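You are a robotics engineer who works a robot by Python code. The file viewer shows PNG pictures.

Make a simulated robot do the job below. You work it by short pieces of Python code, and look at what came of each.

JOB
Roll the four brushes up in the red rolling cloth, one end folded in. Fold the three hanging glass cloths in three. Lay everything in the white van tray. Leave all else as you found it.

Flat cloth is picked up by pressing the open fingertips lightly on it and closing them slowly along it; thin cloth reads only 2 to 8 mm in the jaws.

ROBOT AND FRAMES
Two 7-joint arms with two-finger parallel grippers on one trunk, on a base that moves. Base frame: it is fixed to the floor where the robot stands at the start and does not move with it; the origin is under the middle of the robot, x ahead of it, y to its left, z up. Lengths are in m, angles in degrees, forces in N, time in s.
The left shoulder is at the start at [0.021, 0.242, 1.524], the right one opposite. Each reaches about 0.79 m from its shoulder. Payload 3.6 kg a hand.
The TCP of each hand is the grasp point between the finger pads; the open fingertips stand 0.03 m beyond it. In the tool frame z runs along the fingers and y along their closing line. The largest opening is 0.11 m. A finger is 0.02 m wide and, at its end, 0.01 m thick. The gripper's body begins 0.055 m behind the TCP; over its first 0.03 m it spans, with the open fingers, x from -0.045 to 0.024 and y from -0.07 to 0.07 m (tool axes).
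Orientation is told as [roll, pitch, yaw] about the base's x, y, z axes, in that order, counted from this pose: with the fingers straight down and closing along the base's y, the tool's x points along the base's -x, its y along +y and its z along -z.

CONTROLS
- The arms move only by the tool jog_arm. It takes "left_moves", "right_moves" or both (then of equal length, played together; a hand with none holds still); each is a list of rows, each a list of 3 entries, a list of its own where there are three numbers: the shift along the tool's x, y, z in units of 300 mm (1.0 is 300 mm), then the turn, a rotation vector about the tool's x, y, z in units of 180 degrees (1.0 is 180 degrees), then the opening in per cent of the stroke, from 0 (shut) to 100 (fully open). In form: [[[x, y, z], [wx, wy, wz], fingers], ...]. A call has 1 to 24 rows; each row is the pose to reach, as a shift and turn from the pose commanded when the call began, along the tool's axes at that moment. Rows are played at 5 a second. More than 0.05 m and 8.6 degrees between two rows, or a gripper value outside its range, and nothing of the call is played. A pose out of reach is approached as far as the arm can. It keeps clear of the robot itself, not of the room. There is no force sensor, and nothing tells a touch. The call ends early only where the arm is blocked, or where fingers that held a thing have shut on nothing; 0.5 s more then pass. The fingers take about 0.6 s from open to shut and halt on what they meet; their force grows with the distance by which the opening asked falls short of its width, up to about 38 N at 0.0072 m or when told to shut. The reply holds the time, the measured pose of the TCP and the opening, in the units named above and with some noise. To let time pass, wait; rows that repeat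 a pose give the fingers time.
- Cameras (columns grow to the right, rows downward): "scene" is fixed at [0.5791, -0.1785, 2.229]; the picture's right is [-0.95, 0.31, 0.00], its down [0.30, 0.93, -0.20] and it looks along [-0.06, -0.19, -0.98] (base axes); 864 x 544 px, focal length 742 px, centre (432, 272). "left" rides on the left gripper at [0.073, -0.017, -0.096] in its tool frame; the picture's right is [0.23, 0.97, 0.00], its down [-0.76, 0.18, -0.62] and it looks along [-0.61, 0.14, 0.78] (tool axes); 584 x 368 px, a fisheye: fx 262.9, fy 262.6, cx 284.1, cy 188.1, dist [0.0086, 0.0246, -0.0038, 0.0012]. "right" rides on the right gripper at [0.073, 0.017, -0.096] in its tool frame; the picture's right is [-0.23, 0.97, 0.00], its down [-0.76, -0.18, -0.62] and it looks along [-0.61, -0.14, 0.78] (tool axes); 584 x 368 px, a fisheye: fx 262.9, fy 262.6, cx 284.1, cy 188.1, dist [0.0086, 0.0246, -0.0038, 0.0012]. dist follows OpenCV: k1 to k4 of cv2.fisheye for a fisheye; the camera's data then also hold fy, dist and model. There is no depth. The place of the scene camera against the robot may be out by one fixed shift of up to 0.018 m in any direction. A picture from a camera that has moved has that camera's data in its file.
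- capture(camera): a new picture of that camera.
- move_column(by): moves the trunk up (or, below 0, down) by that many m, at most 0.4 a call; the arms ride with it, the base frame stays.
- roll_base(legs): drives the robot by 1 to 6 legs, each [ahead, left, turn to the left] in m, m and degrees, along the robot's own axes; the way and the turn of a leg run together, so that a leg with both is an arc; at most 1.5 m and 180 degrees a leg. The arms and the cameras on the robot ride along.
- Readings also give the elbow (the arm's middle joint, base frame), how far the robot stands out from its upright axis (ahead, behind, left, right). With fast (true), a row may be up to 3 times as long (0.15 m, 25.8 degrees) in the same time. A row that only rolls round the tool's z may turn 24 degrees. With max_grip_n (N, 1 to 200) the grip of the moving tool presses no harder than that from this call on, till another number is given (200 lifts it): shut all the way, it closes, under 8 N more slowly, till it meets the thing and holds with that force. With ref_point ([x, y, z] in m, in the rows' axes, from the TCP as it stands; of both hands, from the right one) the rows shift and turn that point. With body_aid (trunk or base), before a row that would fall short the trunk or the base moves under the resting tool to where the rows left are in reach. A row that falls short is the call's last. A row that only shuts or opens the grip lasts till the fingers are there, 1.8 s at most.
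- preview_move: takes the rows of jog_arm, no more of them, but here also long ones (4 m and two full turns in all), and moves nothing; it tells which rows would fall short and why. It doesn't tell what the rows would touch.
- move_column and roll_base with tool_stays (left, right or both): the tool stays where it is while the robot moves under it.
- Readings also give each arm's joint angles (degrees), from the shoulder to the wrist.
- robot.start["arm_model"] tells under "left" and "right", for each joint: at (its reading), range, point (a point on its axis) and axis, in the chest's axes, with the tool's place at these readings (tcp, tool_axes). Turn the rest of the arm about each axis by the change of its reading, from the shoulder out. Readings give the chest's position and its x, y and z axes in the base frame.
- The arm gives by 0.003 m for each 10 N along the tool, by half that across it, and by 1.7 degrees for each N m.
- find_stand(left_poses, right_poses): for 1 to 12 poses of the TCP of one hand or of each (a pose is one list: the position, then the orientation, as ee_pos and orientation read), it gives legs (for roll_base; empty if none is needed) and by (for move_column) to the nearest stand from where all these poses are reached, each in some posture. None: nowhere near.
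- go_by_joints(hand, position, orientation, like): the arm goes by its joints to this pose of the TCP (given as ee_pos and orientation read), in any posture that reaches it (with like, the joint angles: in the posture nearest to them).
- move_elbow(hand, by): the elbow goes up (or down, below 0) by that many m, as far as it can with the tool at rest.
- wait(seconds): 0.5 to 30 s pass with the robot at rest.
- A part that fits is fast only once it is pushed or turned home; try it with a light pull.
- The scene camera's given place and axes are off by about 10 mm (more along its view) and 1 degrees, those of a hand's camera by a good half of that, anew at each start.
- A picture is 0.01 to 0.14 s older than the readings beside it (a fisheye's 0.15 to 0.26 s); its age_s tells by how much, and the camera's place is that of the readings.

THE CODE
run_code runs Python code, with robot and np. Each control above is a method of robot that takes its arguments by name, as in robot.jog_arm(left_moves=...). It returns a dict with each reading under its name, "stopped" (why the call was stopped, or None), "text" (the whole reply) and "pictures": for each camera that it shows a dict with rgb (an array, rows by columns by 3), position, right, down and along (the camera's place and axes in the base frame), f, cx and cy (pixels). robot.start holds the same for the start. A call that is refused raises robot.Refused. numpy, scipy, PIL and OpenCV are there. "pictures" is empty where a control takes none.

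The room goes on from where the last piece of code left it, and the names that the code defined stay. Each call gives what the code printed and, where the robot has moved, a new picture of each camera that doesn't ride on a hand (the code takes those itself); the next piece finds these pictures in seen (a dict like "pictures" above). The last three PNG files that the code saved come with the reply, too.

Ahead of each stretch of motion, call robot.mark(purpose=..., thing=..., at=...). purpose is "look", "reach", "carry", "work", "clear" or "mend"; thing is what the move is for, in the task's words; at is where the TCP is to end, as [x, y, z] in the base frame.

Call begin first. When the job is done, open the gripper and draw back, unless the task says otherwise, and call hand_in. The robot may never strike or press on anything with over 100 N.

Request:
begin()

```text
The code runs in /workdir/runs/start0.
time: 0.0
left_ee_pos: [0.3445, -0.0044, 1.06]
left_orientation: [-0.4, 0.2, -0.1]
left_width: 0.1099
left_joint angles: [41.1, 8.5, -77.8, 82.7, 74.5, -103.8, 102.8]
left_elbow: [0.231, 0.26, 1.291]
right_ee_pos: [0.2697, -0.3112, 1.0448]
right_orientation: [0.1, -0.3, -0.1]
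right_width: 0.1099
right_joint angles: [-10.2, -4.2, 16.4, 111.6, 135.5, 124.6, 119.4]
right_elbow: [-0.0069, -0.2272, 1.2119]
trunk travel left (down, up): [-0.637, 0.126]
robot x, y, heading: [0.0017, -0.0011, 0.2]
stands out: [0.4, 0.28, 0.32, 0.38]
chest position: [0.0019, -0.0001, 1.5234]
chest axes: [[1.0, 0.0, -0.004], [0.0, 1.0, 0.0001], [0.004, -0.0001, 1.0]]
at 0 s; pictures: scene
```

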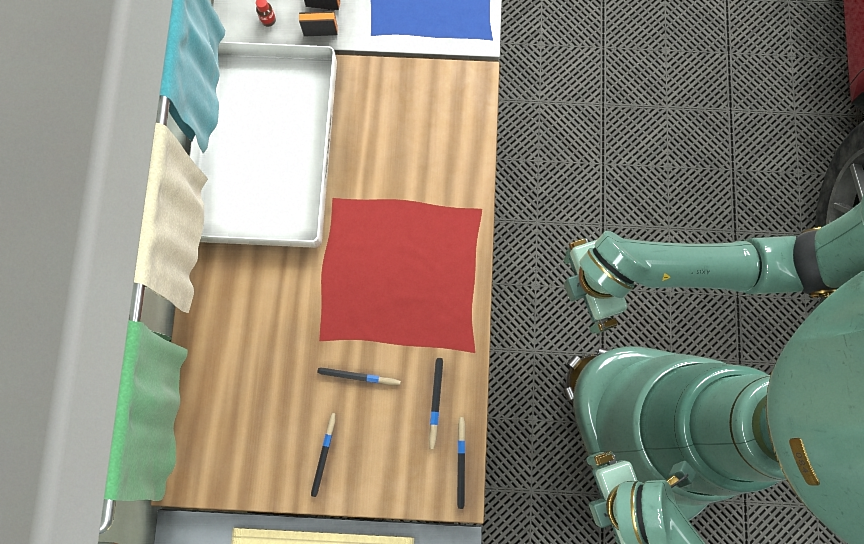

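```python
import json, os
print(robot.start.keys())
for k,v in robot.start.items():
    if k!='pictures': print(k, v)
p=robot.start['pictures']['scene']
print({k:v for k,v in p.items() if k!='rgb'})
from PIL import Image
print(dir(robot))
r=robot.capture(camera='left'); L=r['pictures']['left']
r=robot.capture(camera='right'); R=r['pictures']['right']
print({k:v for k,v in L.items() if k!='rgb'})
Image.fromarray(L['rgb']).save('l.png');Image.fromarray(R['rgb']).save('r.png')
Image.fromarray(p['rgb']).resize((1728,1088),Image.LANCZOS).save('s.png')
```

```text
dict_keys(['stopped', 'text', 'time', 'left_ee_pos', 'left_orientation', 'left_width', 'left_joint angles', 'left_elbow', 'right_ee_pos', 'right_orientation', 'right_width', 'right_joint angles', 'right_elbow', 'trunk travel left (down, up)', 'robot x, y, heading', 'stands out', 'chest position', 'chest axes', 'pictures', 'arm_model'])
stopped None
text time: 0.0
left_ee_pos: [0.3445, -0.0044, 1.06]
left_orientation: [-0.4, 0.2, -0.1]
left_width: 0.1099
left_joint angles: [41.1, 8.5, -77.8, 82.7, 74.5, -103.8, 102.8]
left_elbow: [0.231, 0.26, 1.291]
right_ee_pos: [0.2697, -0.3112, 1.0448]
right_orientation: [0.1, -0.3, -0.1]
right_width: 0.1099
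right_joint angles: [-10.2, -4.2, 16.4, 111.6, 135.5, 124.6, 119.4]
right_elbow: [-0.0069, -0.2272, 1.2119]
trunk travel left (down, up): [-0.637, 0.126]
robot x, y, heading: [0.0017, -0.0011, 0.2]
stands out: [0.4, 0.28, 0.32, 0.38]
chest position: [0.0019, -0.0001, 1.5234]
chest axes: [[1.0, 0.0, -0.004], [0.0, 1.0, 0.0001], [0.004, -0.0001, 1.0]]
time 0.0
left_ee_pos [0.3445, -0.0044, 1.06]
left_orientation [-0.4, 0.2, -0.1]
left_width 0.1099
left_joint angles [41.1, 8.5, -77.8, 82.7, 74.5, -103.8, 102.8]
left_elbow [0.231, 0.26, 1.291]
right_ee_pos [0.2697, -0.3112, 1.0448]
right_orientation [0.1, -0.3, -0.1]
right_width 0.1099
right_joint angles [-10.2, -4.2, 16.4, 111.6, 135.5, 124.6, 119.4]
right_elbow [-0.0069, -0.2272, 1.2119]
trunk travel left (down, up) [-0.637, 0.126]
robot x, y, heading [0.0017, -0.0011, 0.2]
stands out [0.4, 0.28, 0.32, 0.38]
chest position [0.0019, -0.0001, 1.5234]
chest axes [[1.0, 0.0, -0.004], [0.0, 1.0, 0.0001], [0.004, -0.0001, 1.0]]
arm_model {'left': {'at': [41.1, 8.49, -77.79, 82.7, 74.53, -103.82, 102.84], 'range': [[-66.0, 170.0], [-23.0, 147.0], [-147.0, 147.0], [2.0, 144.0], [-164.0, 164.0], [-164.0, 164.0], [-172.0, 172.0]], 'point': [[0.0196, 0.1738, 0.0002], [0.0196, 0.2418, 0.0002], [0.0805, 0.2556, -0.0695], [0.2299, 0.2597, -0.2314], [0.2787, 0.1809, -0.259], [0.3442, -0.0032, -0.2716], [0.3442, -0.0036, -0.3266]], 'axis': [[0.0, -1.0, 0.0001], [0.7534, 0.0001, 0.6576], [-0.6504, -0.1476, 0.7452], [-0.7158, -0.2092, -0.6662], [-0.3348, 0.9401, 0.0646], [-0.8442, 0.1972, 0.4985], [-0.0004, 0.0067, 1.0]], 'slides': [False, False, False, False, False, False, False], 'tcp': [0.3443, -0.0045, -0.4616], 'tool_axes': [[-1.0, 0.0016, -0.0004], [0.0016, 1.0, -0.0067], [0.0004, -0.0067, -1.0]]}, 'right': {'at': [-10.19, -4.24, 16.45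, 111.61, 135.46, 124.65, 119.4], 'range': [[-66.0, 170.0], [-23.0, 147.0], [-147.0, 147.0], [2.0, 144.0], [-164.0, 164.0], [-164.0, 164.0], [-172.0, 172.0]], 'point': [[0.0196, -0.1736, 0.0003], [0.0196, -0.2416, 0.0003], [0.0031, -0.2347, -0.0916], [-0.008, -0.2268, -0.3115], [0.0839, -0.2545, -0.3231], [0.2678, -0.3113, -0.2869], [0.2683, -0.3112, -0.3419]], 'axis': [[0.0, -1.0, 0.0001], [-0.9843, 0.0, 0.1767], [-0.1763, 0.0738, -0.9816], [-0.2912, -0.9565, -0.0196], [0.9391, -0.2897, 0.1848], [0.7603, 0.424, -0.4922], [0.0097, 0.0015, -1.0]], 'slides': [False, False, False, False, False, False, False], 'tcp': [0.2697, -0.311, -0.4769], 'tool_axes': [[-1.0, 0.0025, -0.0097], [0.0025, 1.0, 0.0015], [0.0097, 0.0015, -1.0]]}}
{'position': array([ 0.5791, -0.1785,  2.229 ]), 'right': array([-0.9511,  0.3088,  0.    ]), 'down': array([ 0.3027,  0.9324, -0.1973]), 'along': array([-0.0609, -0.1877, -0.9803]), 'f': 742.4, 'cx': 432.0, 'cy': 272.0, 'age_s': 0.073}
['Refused', '__class__', '__delattr__', '__dict__', '__dir__', '__doc__', '__eq__', '__firstlineno__', '__format__', '__ge__', '__getattr__', '__getattribute__', '__getstate__', '__gt__', '__hash__', '__init__', '__init_subclass__', '__le__', '__lt__', '__module__', '__ne__', '__new__', '__reduce__', '__reduce_ex__', '__repr__', '__setattr__', '__sizeof__', '__static_attributes__', '__str__', '__subclasshook__', '__weakref__', '_answer', '_n', 'start']
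{'position': array([ 0.2718, -0.0201,  1.1554]), 'right': array([-0.2254,  0.9743, -0.0033]), 'down': array([0.7637, 0.1788, 0.6204]), 'along': array([ 0.605 ,  0.1372, -0.7843]), 'f': 262.9, 'cx': 284.1, 'cy': 188.1, 'fy': 262.6, 'dist': array([ 0.0086,  0.0246, -0.0038,  0.0012]), 'model': 'fisheye', 'age_s': 0.218}
at 0 s; pictures: l.png, r.png, s.png
```

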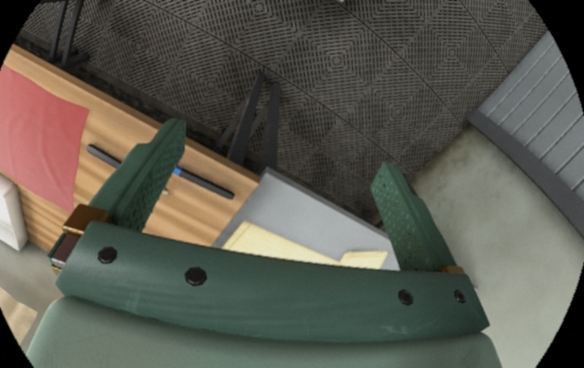

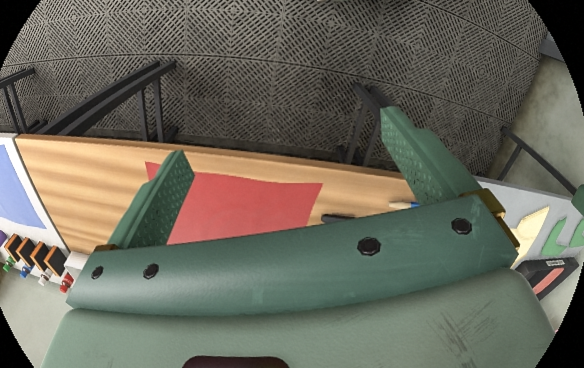

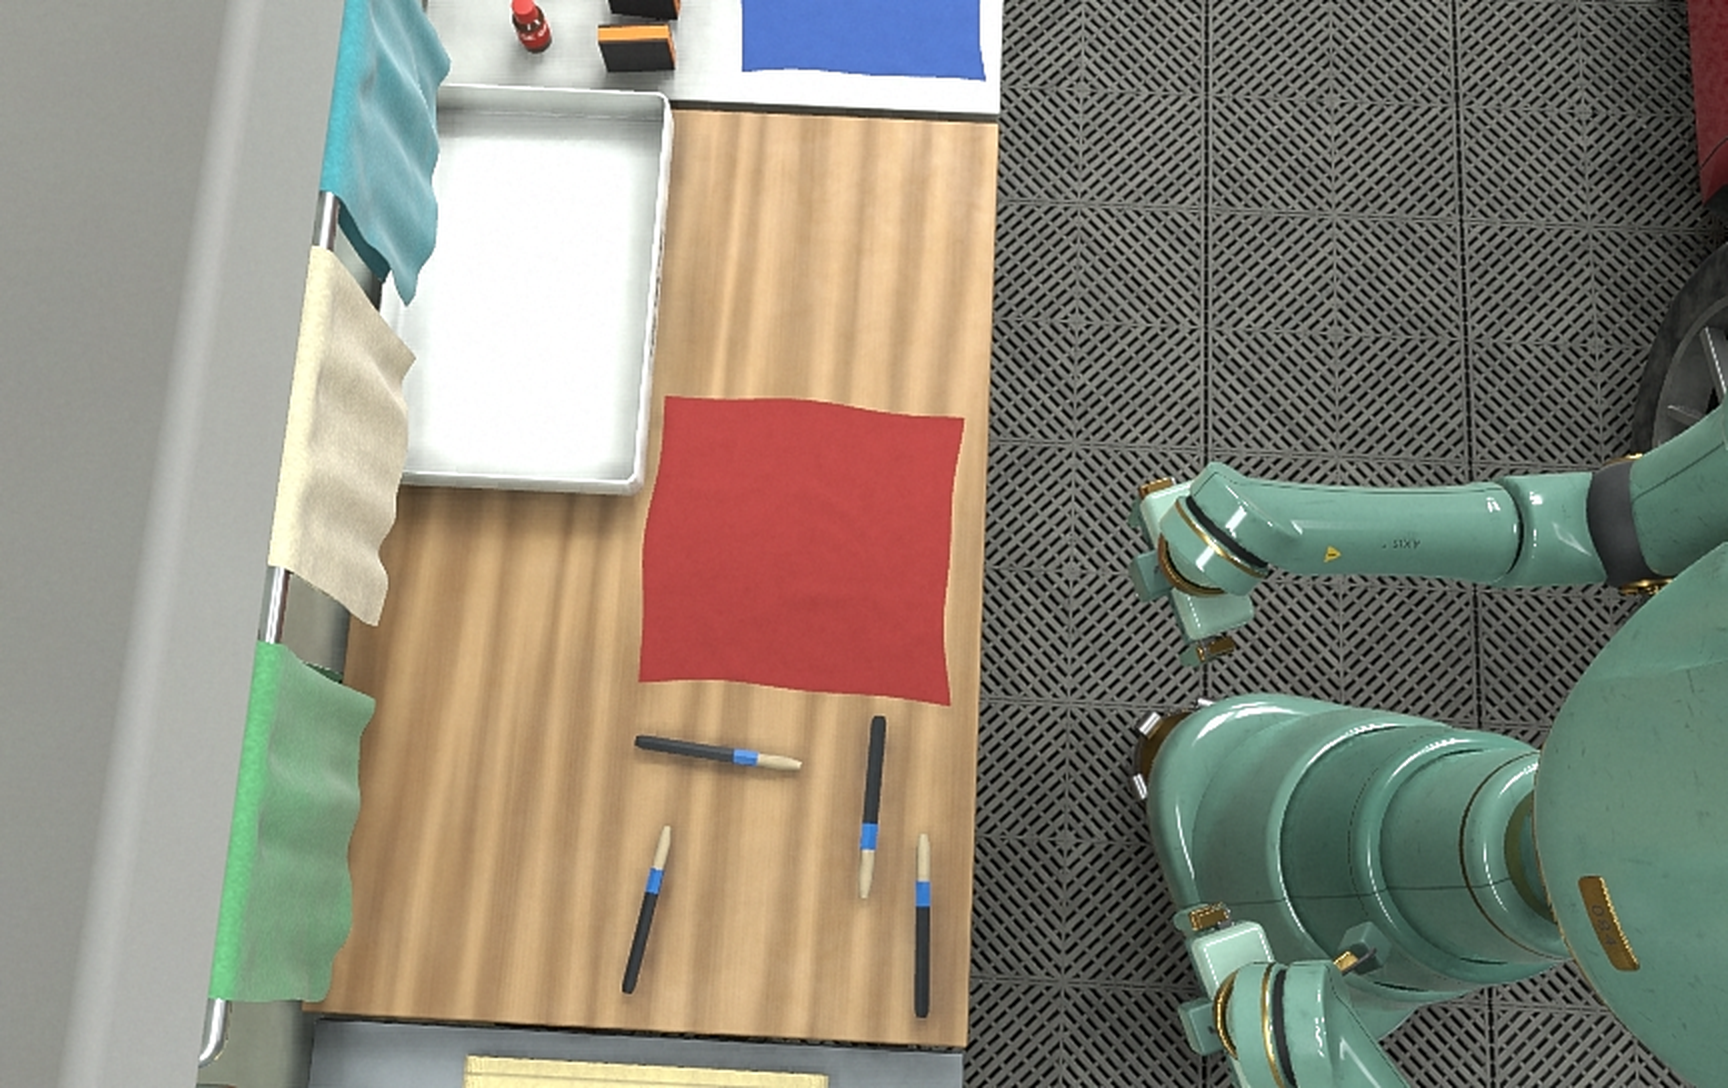

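```python
import cv2
from scipy.spatial.transform import Rotation as Rot
from scipy.optimize import least_squares
S0=p; L0=L; R0=R
def ray(c,u,v):
    if c.get('model')=='fisheye':
        x=(u-c['cx'])/c['f']; y=(v-c['cy'])/c['fy']
        td=np.hypot(x,y); k=c['dist']; t=td
        for _ in range(20):
            f=t*(1+k[0]*t**2+k[1]*t**4+k[2]*t**6+k[3]*t**8)-td
            df=1+3*k[0]*t**2+5*k[1]*t**4+7*k[2]*t**6+9*k[3]*t**8
            t-=f/df
        s=np.sin(t)/max(td,1e-9)
        d=np.array([x*s,y*s,np.cos(t)])
    else:
        d=np.array([(u-c['cx'])/c['f'],(v-c['cy'])/c['f'],1.0])
    w=d[0]*np.array(c['right'])+d[1]*np.array(c['down'])+d[2]*np.array(c['along'])
    return np.array(c['position'],float), w/np.linalg.norm(w)
def proj(c,P):
    d=np.array(P,float)-c['position']
    x,y,z=d@c['right'],d@c['down'],d@c['along']
    if c.get('model')=='fisheye':
        r=np.hypot(x,y); t=np.arctan2(r,z); k=c['dist']
        td=t*(1+k[0]*t**2+k[1]*t**4+k[2]*t**6+k[3]*t**8)
        return np.array([c['cx']+c['f']*td*x/max(r,1e-9), c['cy']+c['fy']*td*y/max(r,1e-9)])
    return np.array([c['cx']+c['f']*x/z, c['cy']+c['f']*y/z])
def onz(c,u,v,z):
    o,d=ray(c,u,v); return o+d*(z-o[2])/d[2]
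def tri(obs):
    A=np.zeros((3,3));b=np.zeros(3);rs=[]
    for c,u,v in obs:
        o,d=ray(c,u,v);M=np.eye(3)-np.outer(d,d);A+=M;b+=M@o;rs.append((o,M))
    P=np.linalg.solve(A,b)
    return P,[round(float(np.linalg.norm(M@(P-o))),4) for o,M in rs]
def crop(c,x0,y0,x1,y1,s,name,grid=20):
    im=c['rgb'][y0:y1,x0:x1]
    im=cv2.resize(im,None,fx=s,fy=s,interpolation=cv2.INTER_CUBIC).copy()
    if grid:
        for x in range((x0//grid+1)*grid,x1,grid):
            X=int((x-x0+0.5)*s); cv2.line(im,(X,0),(X,8),(255,255,0),1); cv2.putText(im,str(x),(X-12,20),0,0.35,(255,255,0),1)
        for y in range((y0//grid+1)*grid,y1,grid):
            Y=int((y-y0+0.5)*s); cv2.line(im,(0,Y),(8,Y),(255,255,0),1); cv2.putText(im,str(y),(10,Y+4),0,0.35,(255,255,0),1)
    Image.fromarray(im).save(name)
np.set_printoptions(precision=4,suppress=True)
print('near-left',tri([(S0,475,352),(L0,88,108),(R0,323,183)]))
print('near-right',tri([(S0,482,209.5),(R0,146,162)]))
print('far-left',tri([(S0,320,340),(L0,75,207)]))
print('brush end',tri([(S0,439.5,358),(L0,88,147),(R0,322,218)]))
print('brush end',tri([(S0,461,508),(L0,234,196)]))
print('table corner',tri([(S0,499,62),(R0,17,137)]))
print('table corner',tri([(S0,483,523),(L0,261,177)]))
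crop(L0,0,40,292,260,5,'l.png'); crop(R0,0,100,440,300,3.5,'r.png'); crop(S0,80,0,330,544,2.5,'s.png')
```

```text
near-left (array([ 0.4518, -0.288 ,  0.822 ]), [0.0158, 0.0131, 0.0037])
near-right (array([ 0.3523, -0.5455,  0.8176]), [0.0095, 0.0095])
far-left (array([ 0.7241, -0.4064,  0.8005]), [0.0196, 0.0196])
brush end (array([ 0.5213, -0.2987,  0.8277]), [0.0156, 0.0118, 0.005])
brush end (array([ 0.5741, -0.0277,  0.8155]), [0.013, 0.013])
table corner (array([ 0.2151, -0.8321,  0.808 ]), [0.0069, 0.0069])
table corner (array([0.5447, 0.0131, 0.7861]), [0.0134, 0.0134])
at 0 s; pictures: l.png, r.png, s.png
```

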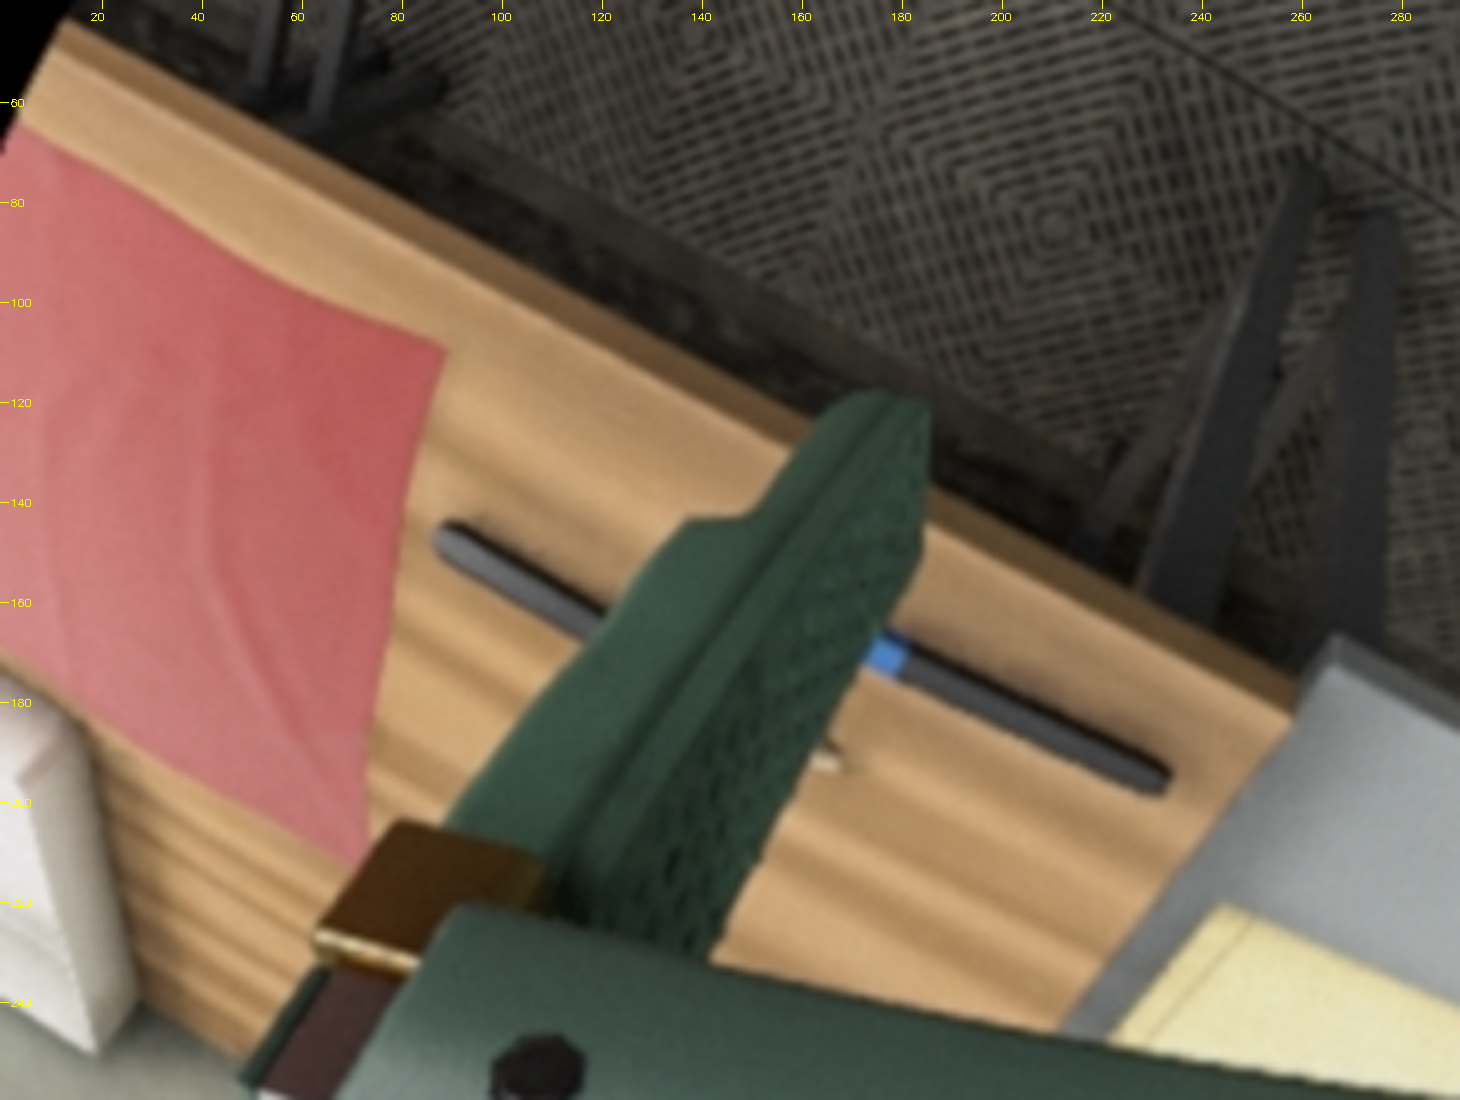

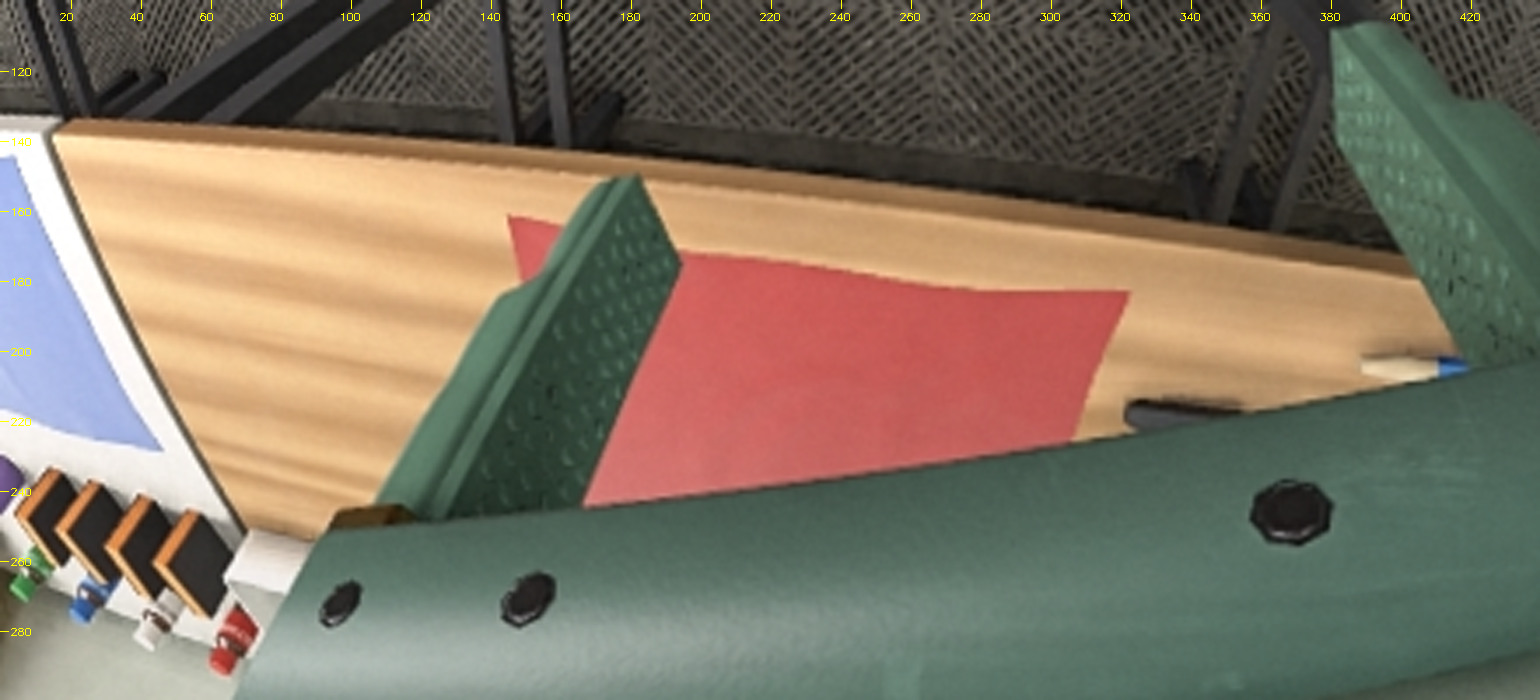

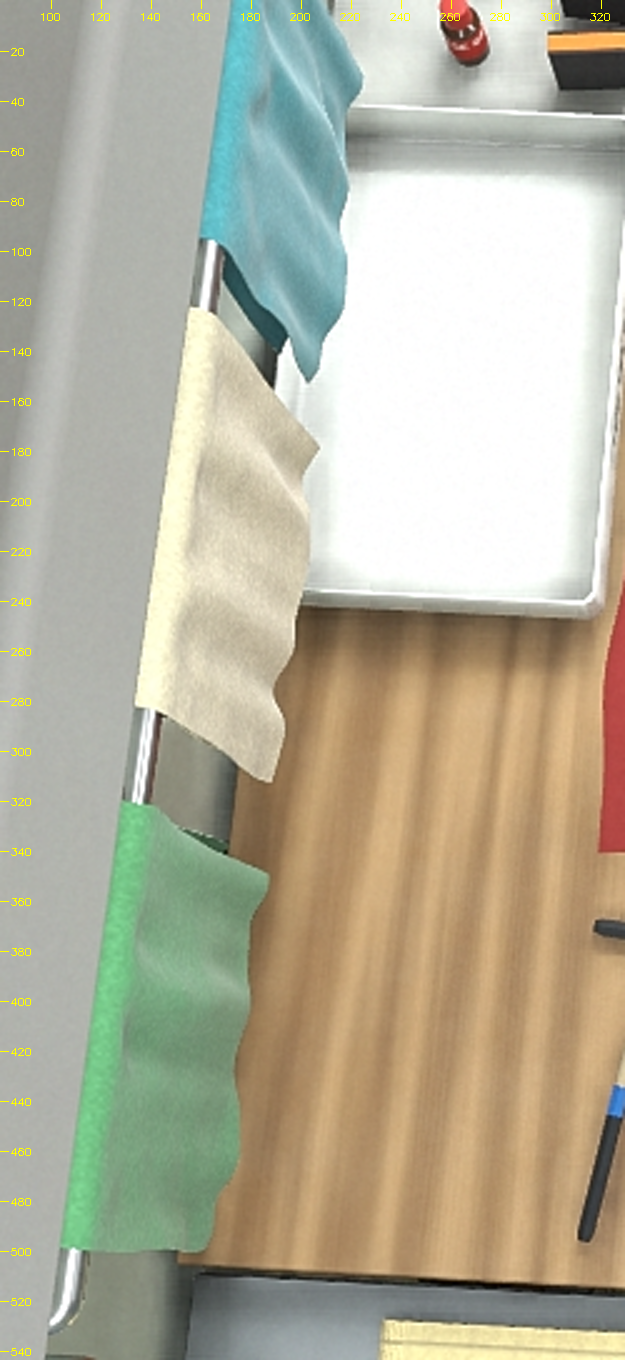

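```python
crop(S0,300,180,510,380,6,'a.png',10); crop(S0,290,340,500,544,6,'b.png',10); crop(S0,170,20,510,260,4,'c.png',20)
```

```text
at 0 s; pictures: a.png, b.png, c.png
```

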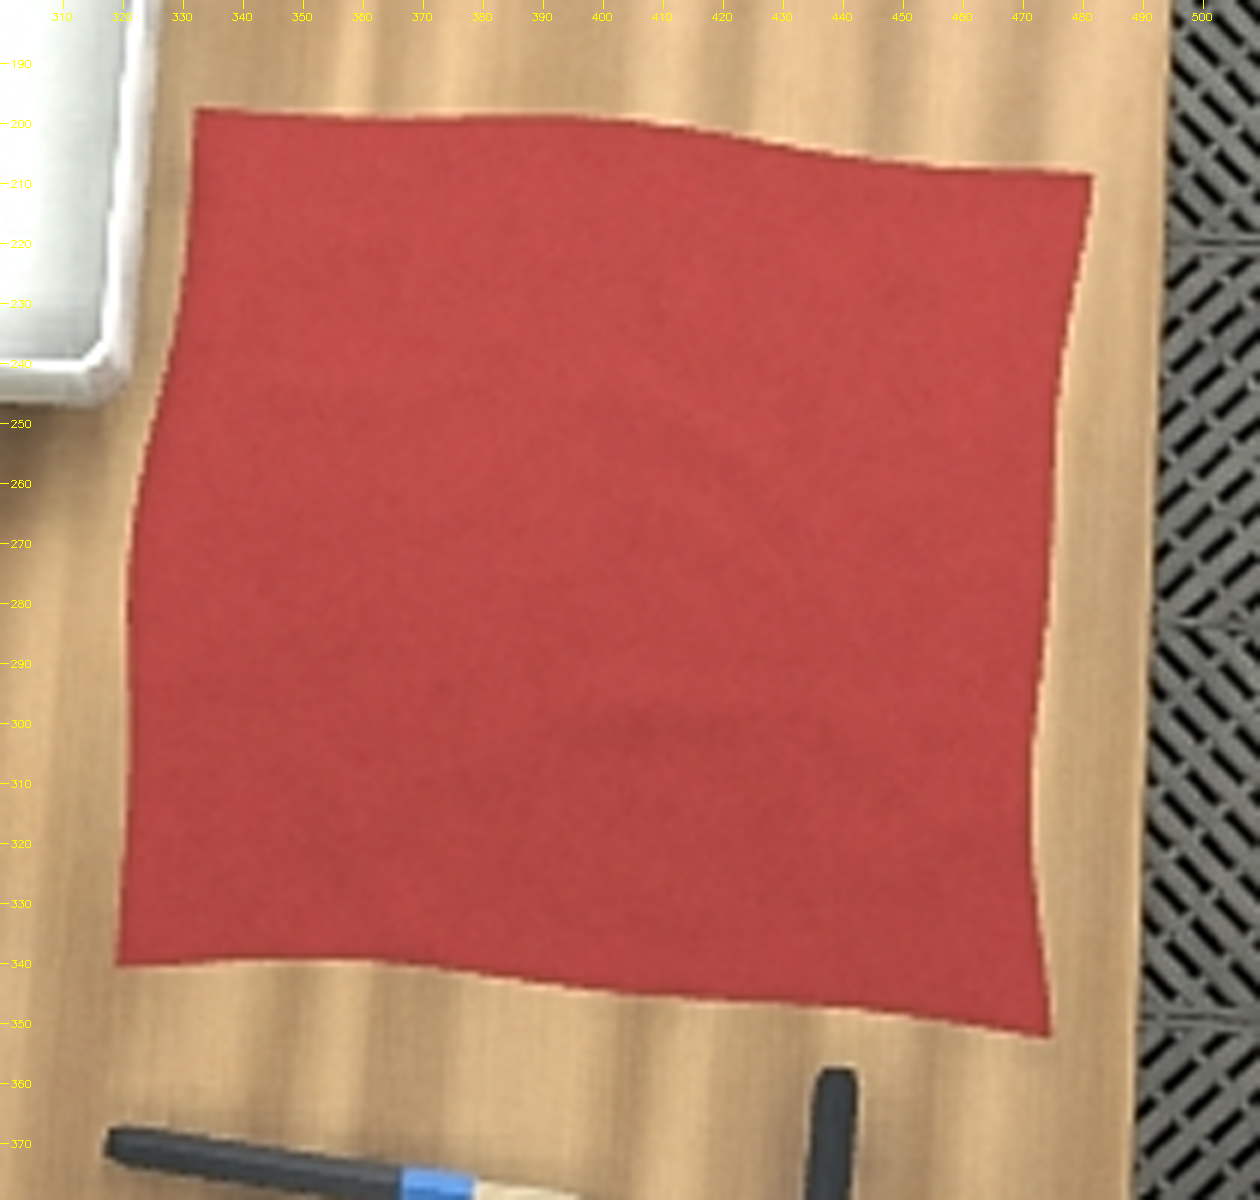

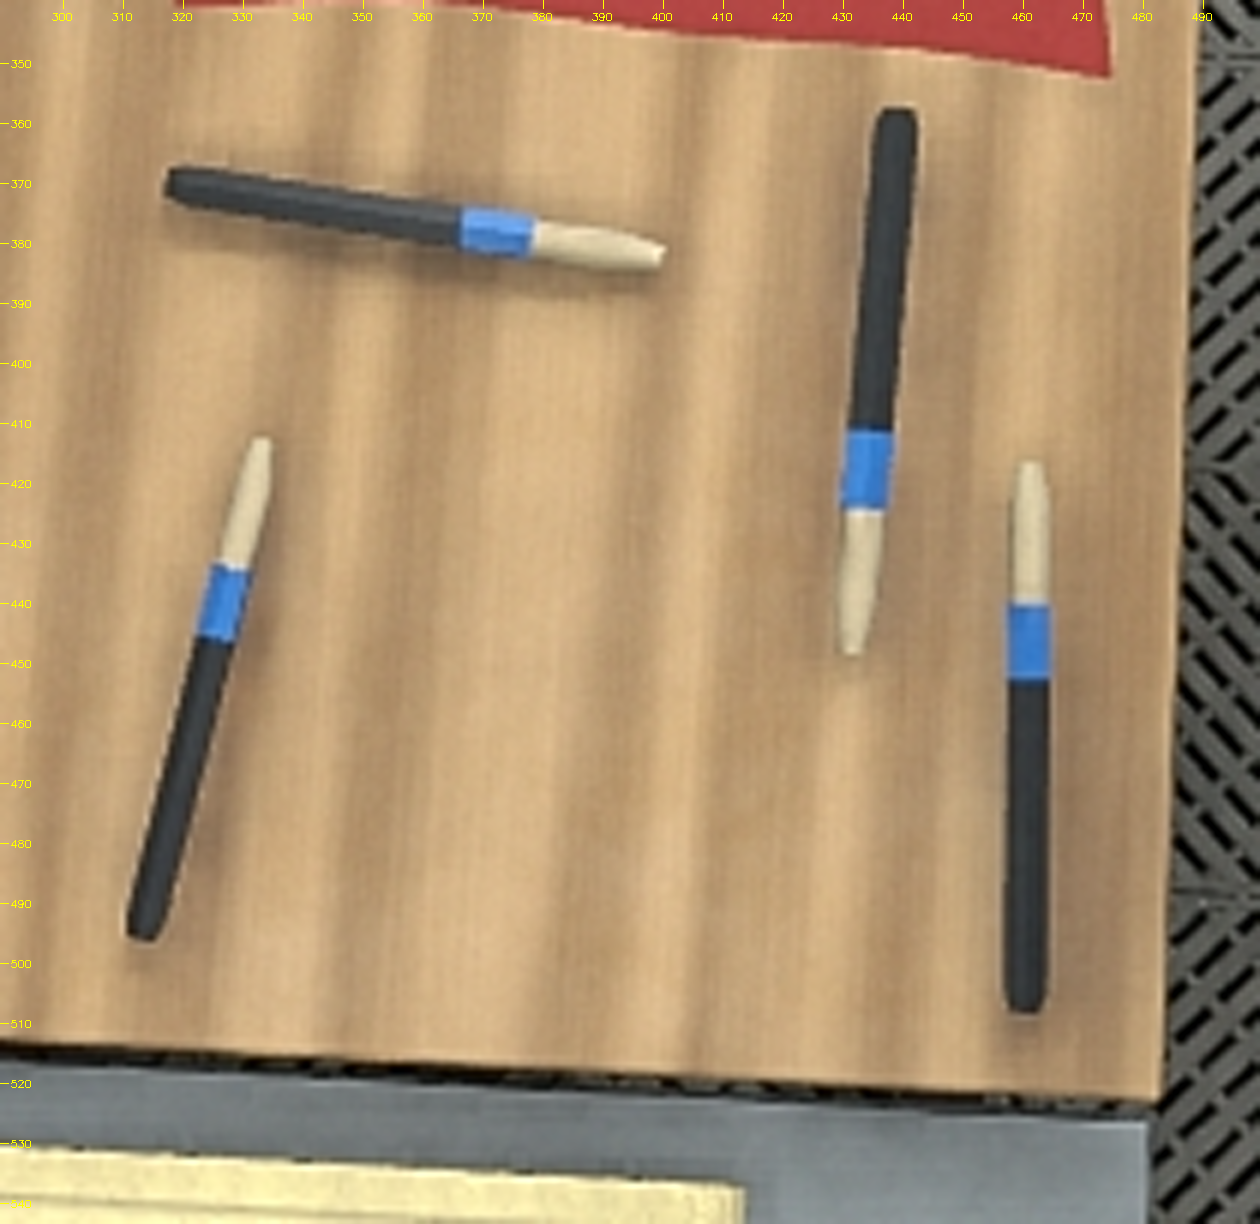

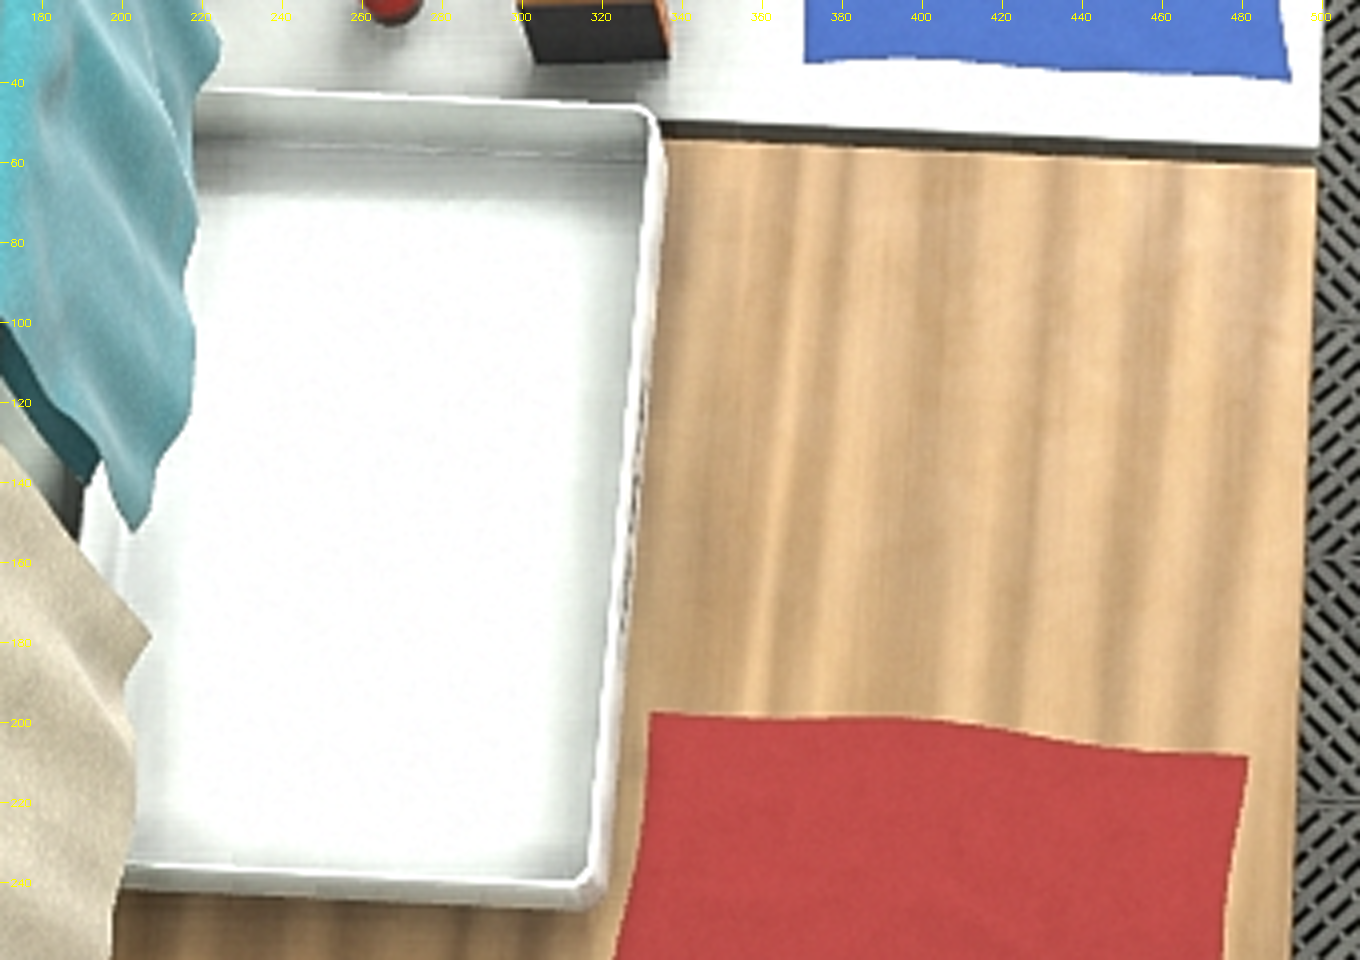

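```python
def adj(c,q):
    # q: shift in camera axes (3), rotvec in camera axes (3)
    M=np.array([c['right'],c['down'],c['along']]).T
    U,_,Vt=np.linalg.svd(M); M=U@Vt
    M2=M@Rot.from_rotvec(q[3:6]).as_matrix()
    d=dict(c); d['position']=np.array(c['position'])+M@q[:3]; d['right'],d['down'],d['along']=M2.T
    return d
# points: name -> (height above the bench or None, [(cam kind, picture, u, v)])
PTS={
 'rNL':(0.002,[('s',S0,474.8,352.2),('l',L0,89,109.5),('r',R0,322.8,183)]),
 'rNR':(0.002,[('s',S0,481.8,208.5),('r',R0,145,161.3)]),
 'b2e':(0.009,[('s',S0,439.2,357.3),('l',L0,87,146),('r',R0,321.3,217)]),
 'b4e':(0.009,[('s',S0,460.4,508.4),('l',L0,233.5,196.5)]),
 'b4f':(0.010,[('s',S0,461,452.6),('l',L0,180.5,172)]),
 'b4t':(0.008,[('s',S0,461.3,416.3),('r',R0,389,204.5)]),
 'b2t':(0.008,[('s',S0,431.5,448.7),('l',L0,167.5,192.5)]),
 'tR':(0.0,[('s',S0,498.5,61.5),('r',R0,14.5,138.5)]),
 'tL':(0.0,[('s',S0,483,523),('l',L0,258,184)]),
 'blueFL':(None,[('s',S0,370.5,35),('r',R0,46.5,228.5)]),
 'trayTop':(None,[('s',S0,317.5,239.5),('l',L0,3,195)]),
}
CAL={'s':np.zeros(6),'l':np.zeros(6),'r':np.zeros(6)}
ZT=0.81
def bundle(PTS,zfix=None,verbose=True):
    global CAL,ZT,XYZ
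    names=list(PTS)
    x0=np.r_[CAL['s'],CAL['l'],CAL['r'],ZT,np.concatenate([tri([(adj(c,CAL[k]),u,v) for k,c,u,v in PTS[n][1]])[0] if len(PTS[n][1])>1 else onz(PTS[n][1][0][1],*PTS[n][1][0][2:],ZT) for n in names])]
    sig={'s':np.r_[.012,.012,.018,np.radians([.8,.8,.8])],'l':np.r_[.004,.004,.005,np.radians([.5,.5,.5])]}; sig['r']=sig['l']
    def f(x):
        q={'s':x[:6],'l':x[6:12],'r':x[12:18]}; zt=x[18]; res=[q[k]/sig[k] for k in q]
        if zfix is not None: res.append([(zt-zfix)/0.001])
        for i,n in enumerate(names):
            P=x[19+3*i:22+3*i]; h,obs=PTS[n]
            if h is not None: res.append([(P[2]-zt-h)/0.002])
            for k,c,u,v in obs: res.append((proj(adj(c,q[k]),P)-[u,v])/(0.6 if k=='s' else 1.2))
        return np.concatenate(res)
    s=least_squares(f,x0,loss='soft_l1'); x=s.x
    CAL={'s':x[:6],'l':x[6:12],'r':x[12:18]}; ZT=x[18]
    XYZ={n:x[19+3*i:22+3*i] for i,n in enumerate(names)}
    cov=np.linalg.pinv(s.jac.T@s.jac)
    print('ZT',ZT,'+-',np.sqrt(cov[18,18]),'cost',s.cost)
    for k in CAL: print(k,CAL[k][:3],np.degrees(CAL[k][3:]))
    if verbose:
        for n in names: print(n,XYZ[n],[np.round(proj(adj(c,CAL[k]),XYZ[n])-[u,v],1).tolist() for k,c,u,v in PTS[n][1]])
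bundle(PTS)
S=adj(S0,CAL['s'])
for n,uv in dict(tR=(498.5,61.5),tL=(483,523),tLb=(151,504.5),tRb=(336,54.5),back=(176,320)).items(): print(n,onz(S,*uv,ZT))
```

```text
ZT 0.817599614220743 +- 0.00704563882757378 cost 3.096924212423131
s [ 0.0026 -0.006   0.0069] [0.6505 0.2027 0.4968]
l [0.0009 0.0018 0.0006] [-0.1885  0.3138 -0.072 ]
r [-0.0009 -0.0008  0.    ] [ 0.1697 -0.3563 -0.4109]
rNL [ 0.4497 -0.2949  0.8195] [[-0.0, 0.0], [-0.1, -0.2], [0.1, 0.1]]
rNR [ 0.3435 -0.5577  0.8195] [[0.0, -0.0], [0.1, 0.1]]
b2e [ 0.5166 -0.3068  0.8263] [[0.0, -0.1], [0.2, 0.1], [0.4, 0.3]]
b4e [ 0.5672 -0.0368  0.826 ] [[0.1, 0.0], [-0.3, 0.5]]
b4f [ 0.5345 -0.1288  0.8272] [[0.1, 0.1], [-0.5, 0.1]]
b4t [ 0.5131 -0.1903  0.8267] [[-0.1, 0.1], [-0.6, -0.7]]
b2t [ 0.5837 -0.1528  0.8262] [[-0.1, -0.0], [0.3, -0.5]]
tR [ 0.2062 -0.8451  0.8174] [[-0.0, 0.1], [-0.5, 0.0]]
tL [0.5369 0.0006 0.8177] [[-0.1, -0.1], [0.5, 0.1]]
blueFL [ 0.4384 -0.9848  0.8193] [[0.0, -0.0], [0.2, 0.0]]
trayTop [ 0.6652 -0.586   0.8666] [[0.0, -0.1], [0.3, 0.2]]
tR [ 0.2062 -0.8451  0.8176]
tL [0.5368 0.0008 0.8176]
tLb [ 1.0973 -0.2207  0.8176]
tRb [ 0.5192 -0.9662  0.8176]
back [ 0.9701 -0.5341  0.8176]
at 0 s; pictures: none, as the robot has not moved
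```

```python
TH=np.radians(-21.4); O=np.array([0.3715,-0.4222,0.0])
RT=Rot.from_euler('z',TH).as_matrix()
def W(a,b,h=0.0): return O+RT@np.array([a,b,ZT+h])
def T(P): 
    q=RT.T@(np.array(P)-O); q[2]-=ZT; return q
def sc(c=None): return adj(c if c is not None else seen['scene'],CAL['s'])
def pt(c,u,v,h=0.0): return T(onz(c,u,v,ZT+h))
def projN(c,P):
    d=P-c['position']; x,y,z=d@c['right'],d@c['down'],d@c['along']
    if c.get('model')=='fisheye':
        r=np.hypot(x,y); t=np.arctan2(r,z); k=c['dist']
        td=t*(1+k[0]*t**2+k[1]*t**4+k[2]*t**6+k[3]*t**8)
        return c['cx']+c['f']*td*x/np.maximum(r,1e-9), c['cy']+c['fy']*td*y/np.maximum(r,1e-9)
    return c['cx']+c['f']*x/z, c['cy']+c['f']*y/z
def top(c,name,a0=-0.05,a1=0.65,b0=-0.5,b1=0.5,h=0.0,res=0.00075,g=0.05):
    # up = away from robot (a), left = +b
    A=np.arange(a1,a0,-res); B=np.arange(b1,b0,-res)
    BB,AA=np.meshgrid(B,A)
    P=O+np.stack([AA,BB,np.full_like(AA,ZT+h)],-1)@RT.T
    u,v=projN(c,P)
    im=cv2.remap(c['rgb'],u.astype(np.float32),v.astype(np.float32),cv2.INTER_CUBIC)
    raw=im.copy()
    if g:
        ov=im.copy()
        for a in np.arange(np.ceil(a0/g)*g,a1,g):
            y=int(round((a1-a)/res)); cv2.line(ov,(0,y),(im.shape[1],y),(0,255,255),1)
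        for b in np.arange(np.ceil(b0/g)*g,b1,g):
            x=int(round((b1-b)/res)); cv2.line(ov,(x,0),(x,im.shape[0]),(0,255,255),1)
        im=cv2.addWeighted(ov,0.3,im,0.7,0)
        for a in np.arange(np.ceil(a0/g)*g,a1,g):
            y=int(round((a1-a)/res)); cv2.putText(im,'%.2f'%a,(2,y-2),0,0.42,(0,0,255),1)
        for b in np.arange(np.ceil(b0/g)*g,b1,g):
            x=int(round((b1-b)/res)); cv2.putText(im,'%.2f'%b,(x+2,12),0,0.42,(0,0,255),1)
    if name: Image.fromarray(im).save(name)
    return raw,A,B
top(S,'a.png',h=0.003)
for n,uv,h in [('rNL',(474.8,352.2),.002),('rNR',(481.8,208.5),.002),('rFR',(332,197.3),.002),('rFL',(319,340.5),.002),
  ('b1e',(317,370),.008),('b1t',(400.3,382),.008),('b2e',(439.2,357.3),.008),('b2t',(431.5,448.7),.008),('b3e',(313,496),.008),('b3t',(333.3,412.3),.008),('b4e',(460.4,508.4),.008),('b4t',(461.3,416.3),.008),
  ('trayNL',(319,241),.05),('trayNR',(333,46),.05),('trayF',(190,155),.05)]: print(n,pt(S,*uv,h))
print('robot',T([0,0,0]))
for z in [1.1,1.15,1.2,1.25,1.3]:
    print(z,[T(onz(S,u,v,z))[:2] for u,v in [(109,499),(135,321),(140,283),(160,123),(164,95),(176,0)]])
```

```text
rNL [0.0263 0.147  0.002 ]
rNR [ 0.0234 -0.1363  0.002 ]
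rFR [ 0.3198 -0.1443  0.002 ]
rFL [0.3221 0.1398 0.002 ]
b1e [0.3204 0.1959 0.008 ]
b1t [0.1634 0.2102 0.008 ]
b2e [0.0931 0.1606 0.008 ]
b2t [0.0991 0.3283 0.008 ]
b3e [0.3089 0.4222 0.008 ]
b3t [0.2839 0.272  0.008 ]
b4e [0.0418 0.4302 0.008 ]
b4t [0.047  0.2673 0.008 ]
trayNL [ 0.33   -0.0423  0.05  ]
trayNR [ 0.3351 -0.4441  0.05  ]
trayF [ 0.5928 -0.2004  0.05  ]
robot [-0.4999  0.2575 -0.8176]
1.1 [array([0.5636, 0.4163]), array([0.5608, 0.1553]), array([0.561 , 0.0962]), array([ 0.5635, -0.1674]), array([ 0.5632, -0.2162]), array([ 0.5646, -0.388 ])]
1.15 [array([0.5431, 0.4109]), array([0.5404, 0.1615]), array([0.5405, 0.1051]), array([ 0.543 , -0.1468]), array([ 0.5427, -0.1935]), array([ 0.5441, -0.3576])]
1.2 [array([0.5226, 0.4055]), array([0.5199, 0.1678]), array([0.5201, 0.1139]), array([ 0.5225, -0.1262]), array([ 0.5222, -0.1707]), array([ 0.5235, -0.3272])]
1.25 [array([0.502 , 0.4001]), array([0.4995, 0.174 ]), array([0.4997, 0.1228]), array([ 0.5019, -0.1056]), array([ 0.5016, -0.1479]), array([ 0.5029, -0.2968])]
1.3 [array([0.4815, 0.3948]), array([0.4791, 0.1802]), array([0.4793, 0.1316]), array([ 0.4814, -0.085 ]), array([ 0.4811, -0.1252]), array([ 0.4823, -0.2663])]
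at 0 s; pictures: a.png
```

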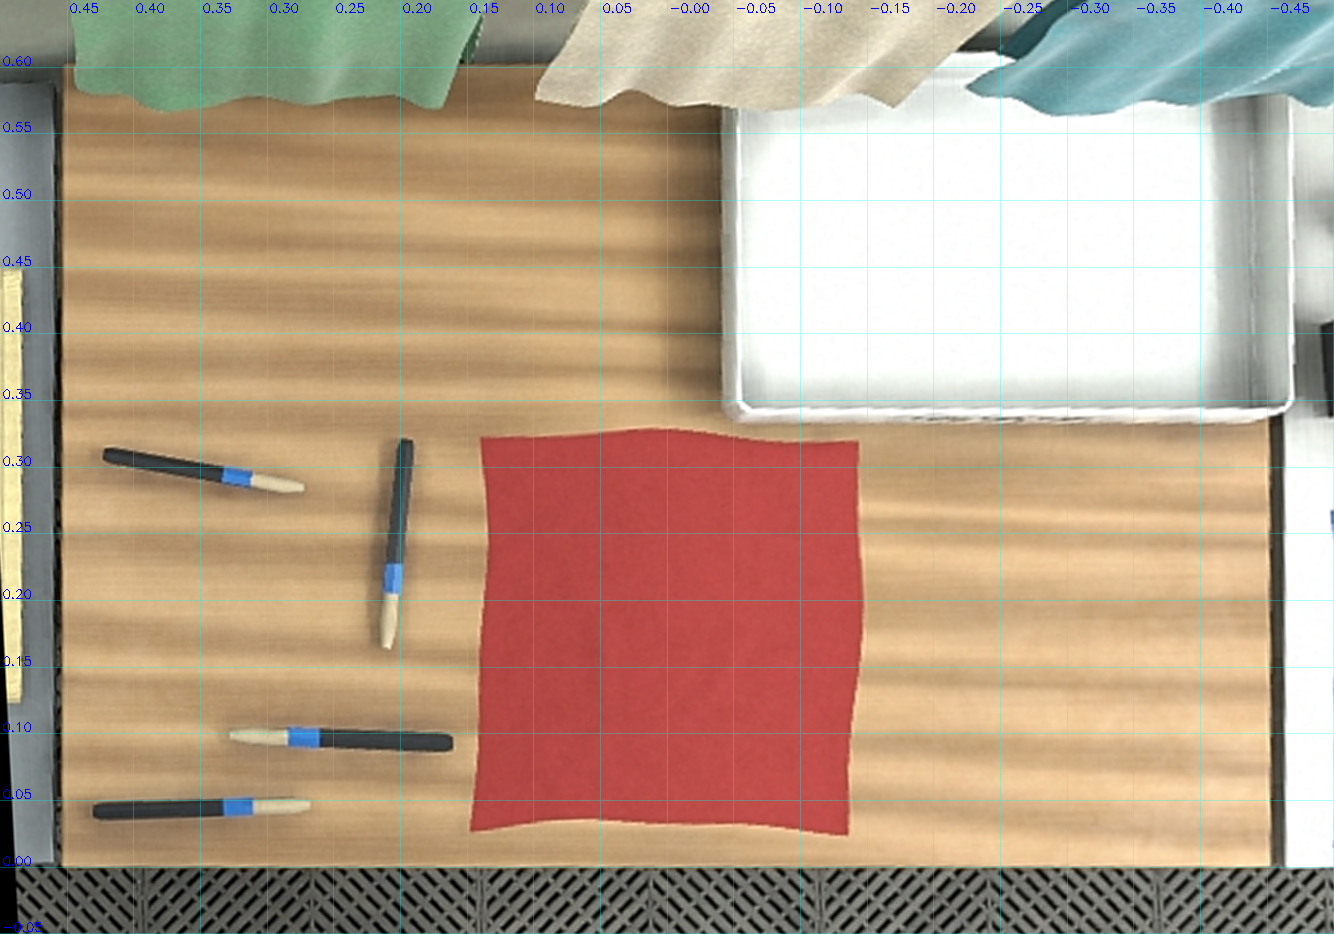

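```python
R00=np.diag([-1.,1.,-1.])
def ori2R(o): return Rot.from_euler('xyz',o,degrees=True).as_matrix()@R00
def R2ori(R): return Rot.from_matrix(R@R00.T).as_euler('xyz',degrees=True)
def RTt(yaw=0,lean_a=0,lean_b=0):
    # yaw about the vertical in bench axes; lean_a: fingers point toward +a ; lean_b: fingers point toward +b
    return RT@Rot.from_euler('x',lean_b,degrees=True).as_matrix()@Rot.from_euler('y',-lean_a,degrees=True).as_matrix()@Rot.from_euler('z',yaw,degrees=True).as_matrix()@R00
def pose6(P,R): return [float(x) for x in np.r_[P,R2ori(R)]]
c=dict(S0); im=S0['rgb'].copy()
for z in np.arange(0,1.6,0.2):
    for x,col in [(0,(255,0,0)),(0.28,(255,255,0))]:
        u,v=proj(S,[x,0,z]); cv2.circle(im,(int(u),int(v)),2,col,-1); cv2.putText(im,'%.1f'%z,(int(u)-8,int(v)+(14 if x else -6)),0,0.3,col,1)
c['rgb']=im; crop(c,540,200,864,544,3.5,'a.png',0)
for nm,Lp,Rp in [
 ('table',[pose6(W(.05,.35,.03),RTt(-90)),pose6(W(.3,.35,.03),RTt(-90)),pose6(W(.29,-.12,.03),RTt(0))],[pose6(W(.05,-.12,.03),RTt(0))]),
 ('rail',[pose6(W(.52,.1,.25),RTt(0,60))],[pose6(W(.52,-.13,.25),RTt(0,60))]),
 ('tray',[pose6(W(.45,-.13,.04),RTt(0,0))],[pose6(W(.45,-.35,.04),RTt(0,0))]),
 ]:
    r=robot.find_stand(left_poses=Lp,right_poses=Rp); print(nm,r['text'])
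```

```text
table legs: [[0.075, -0.225, 0.0], [0.0, 0.0, -60.0]]
by: -0.6
rail legs: [[0.3, -0.375, 0.0], [0.0, 0.0, -15.0]]
by: -0.3
tray legs: [[0.225, -0.525, 0.0], [0.0, 0.0, -30.0]]
by: -0.3
at 0 s; pictures: scene, a.png
```

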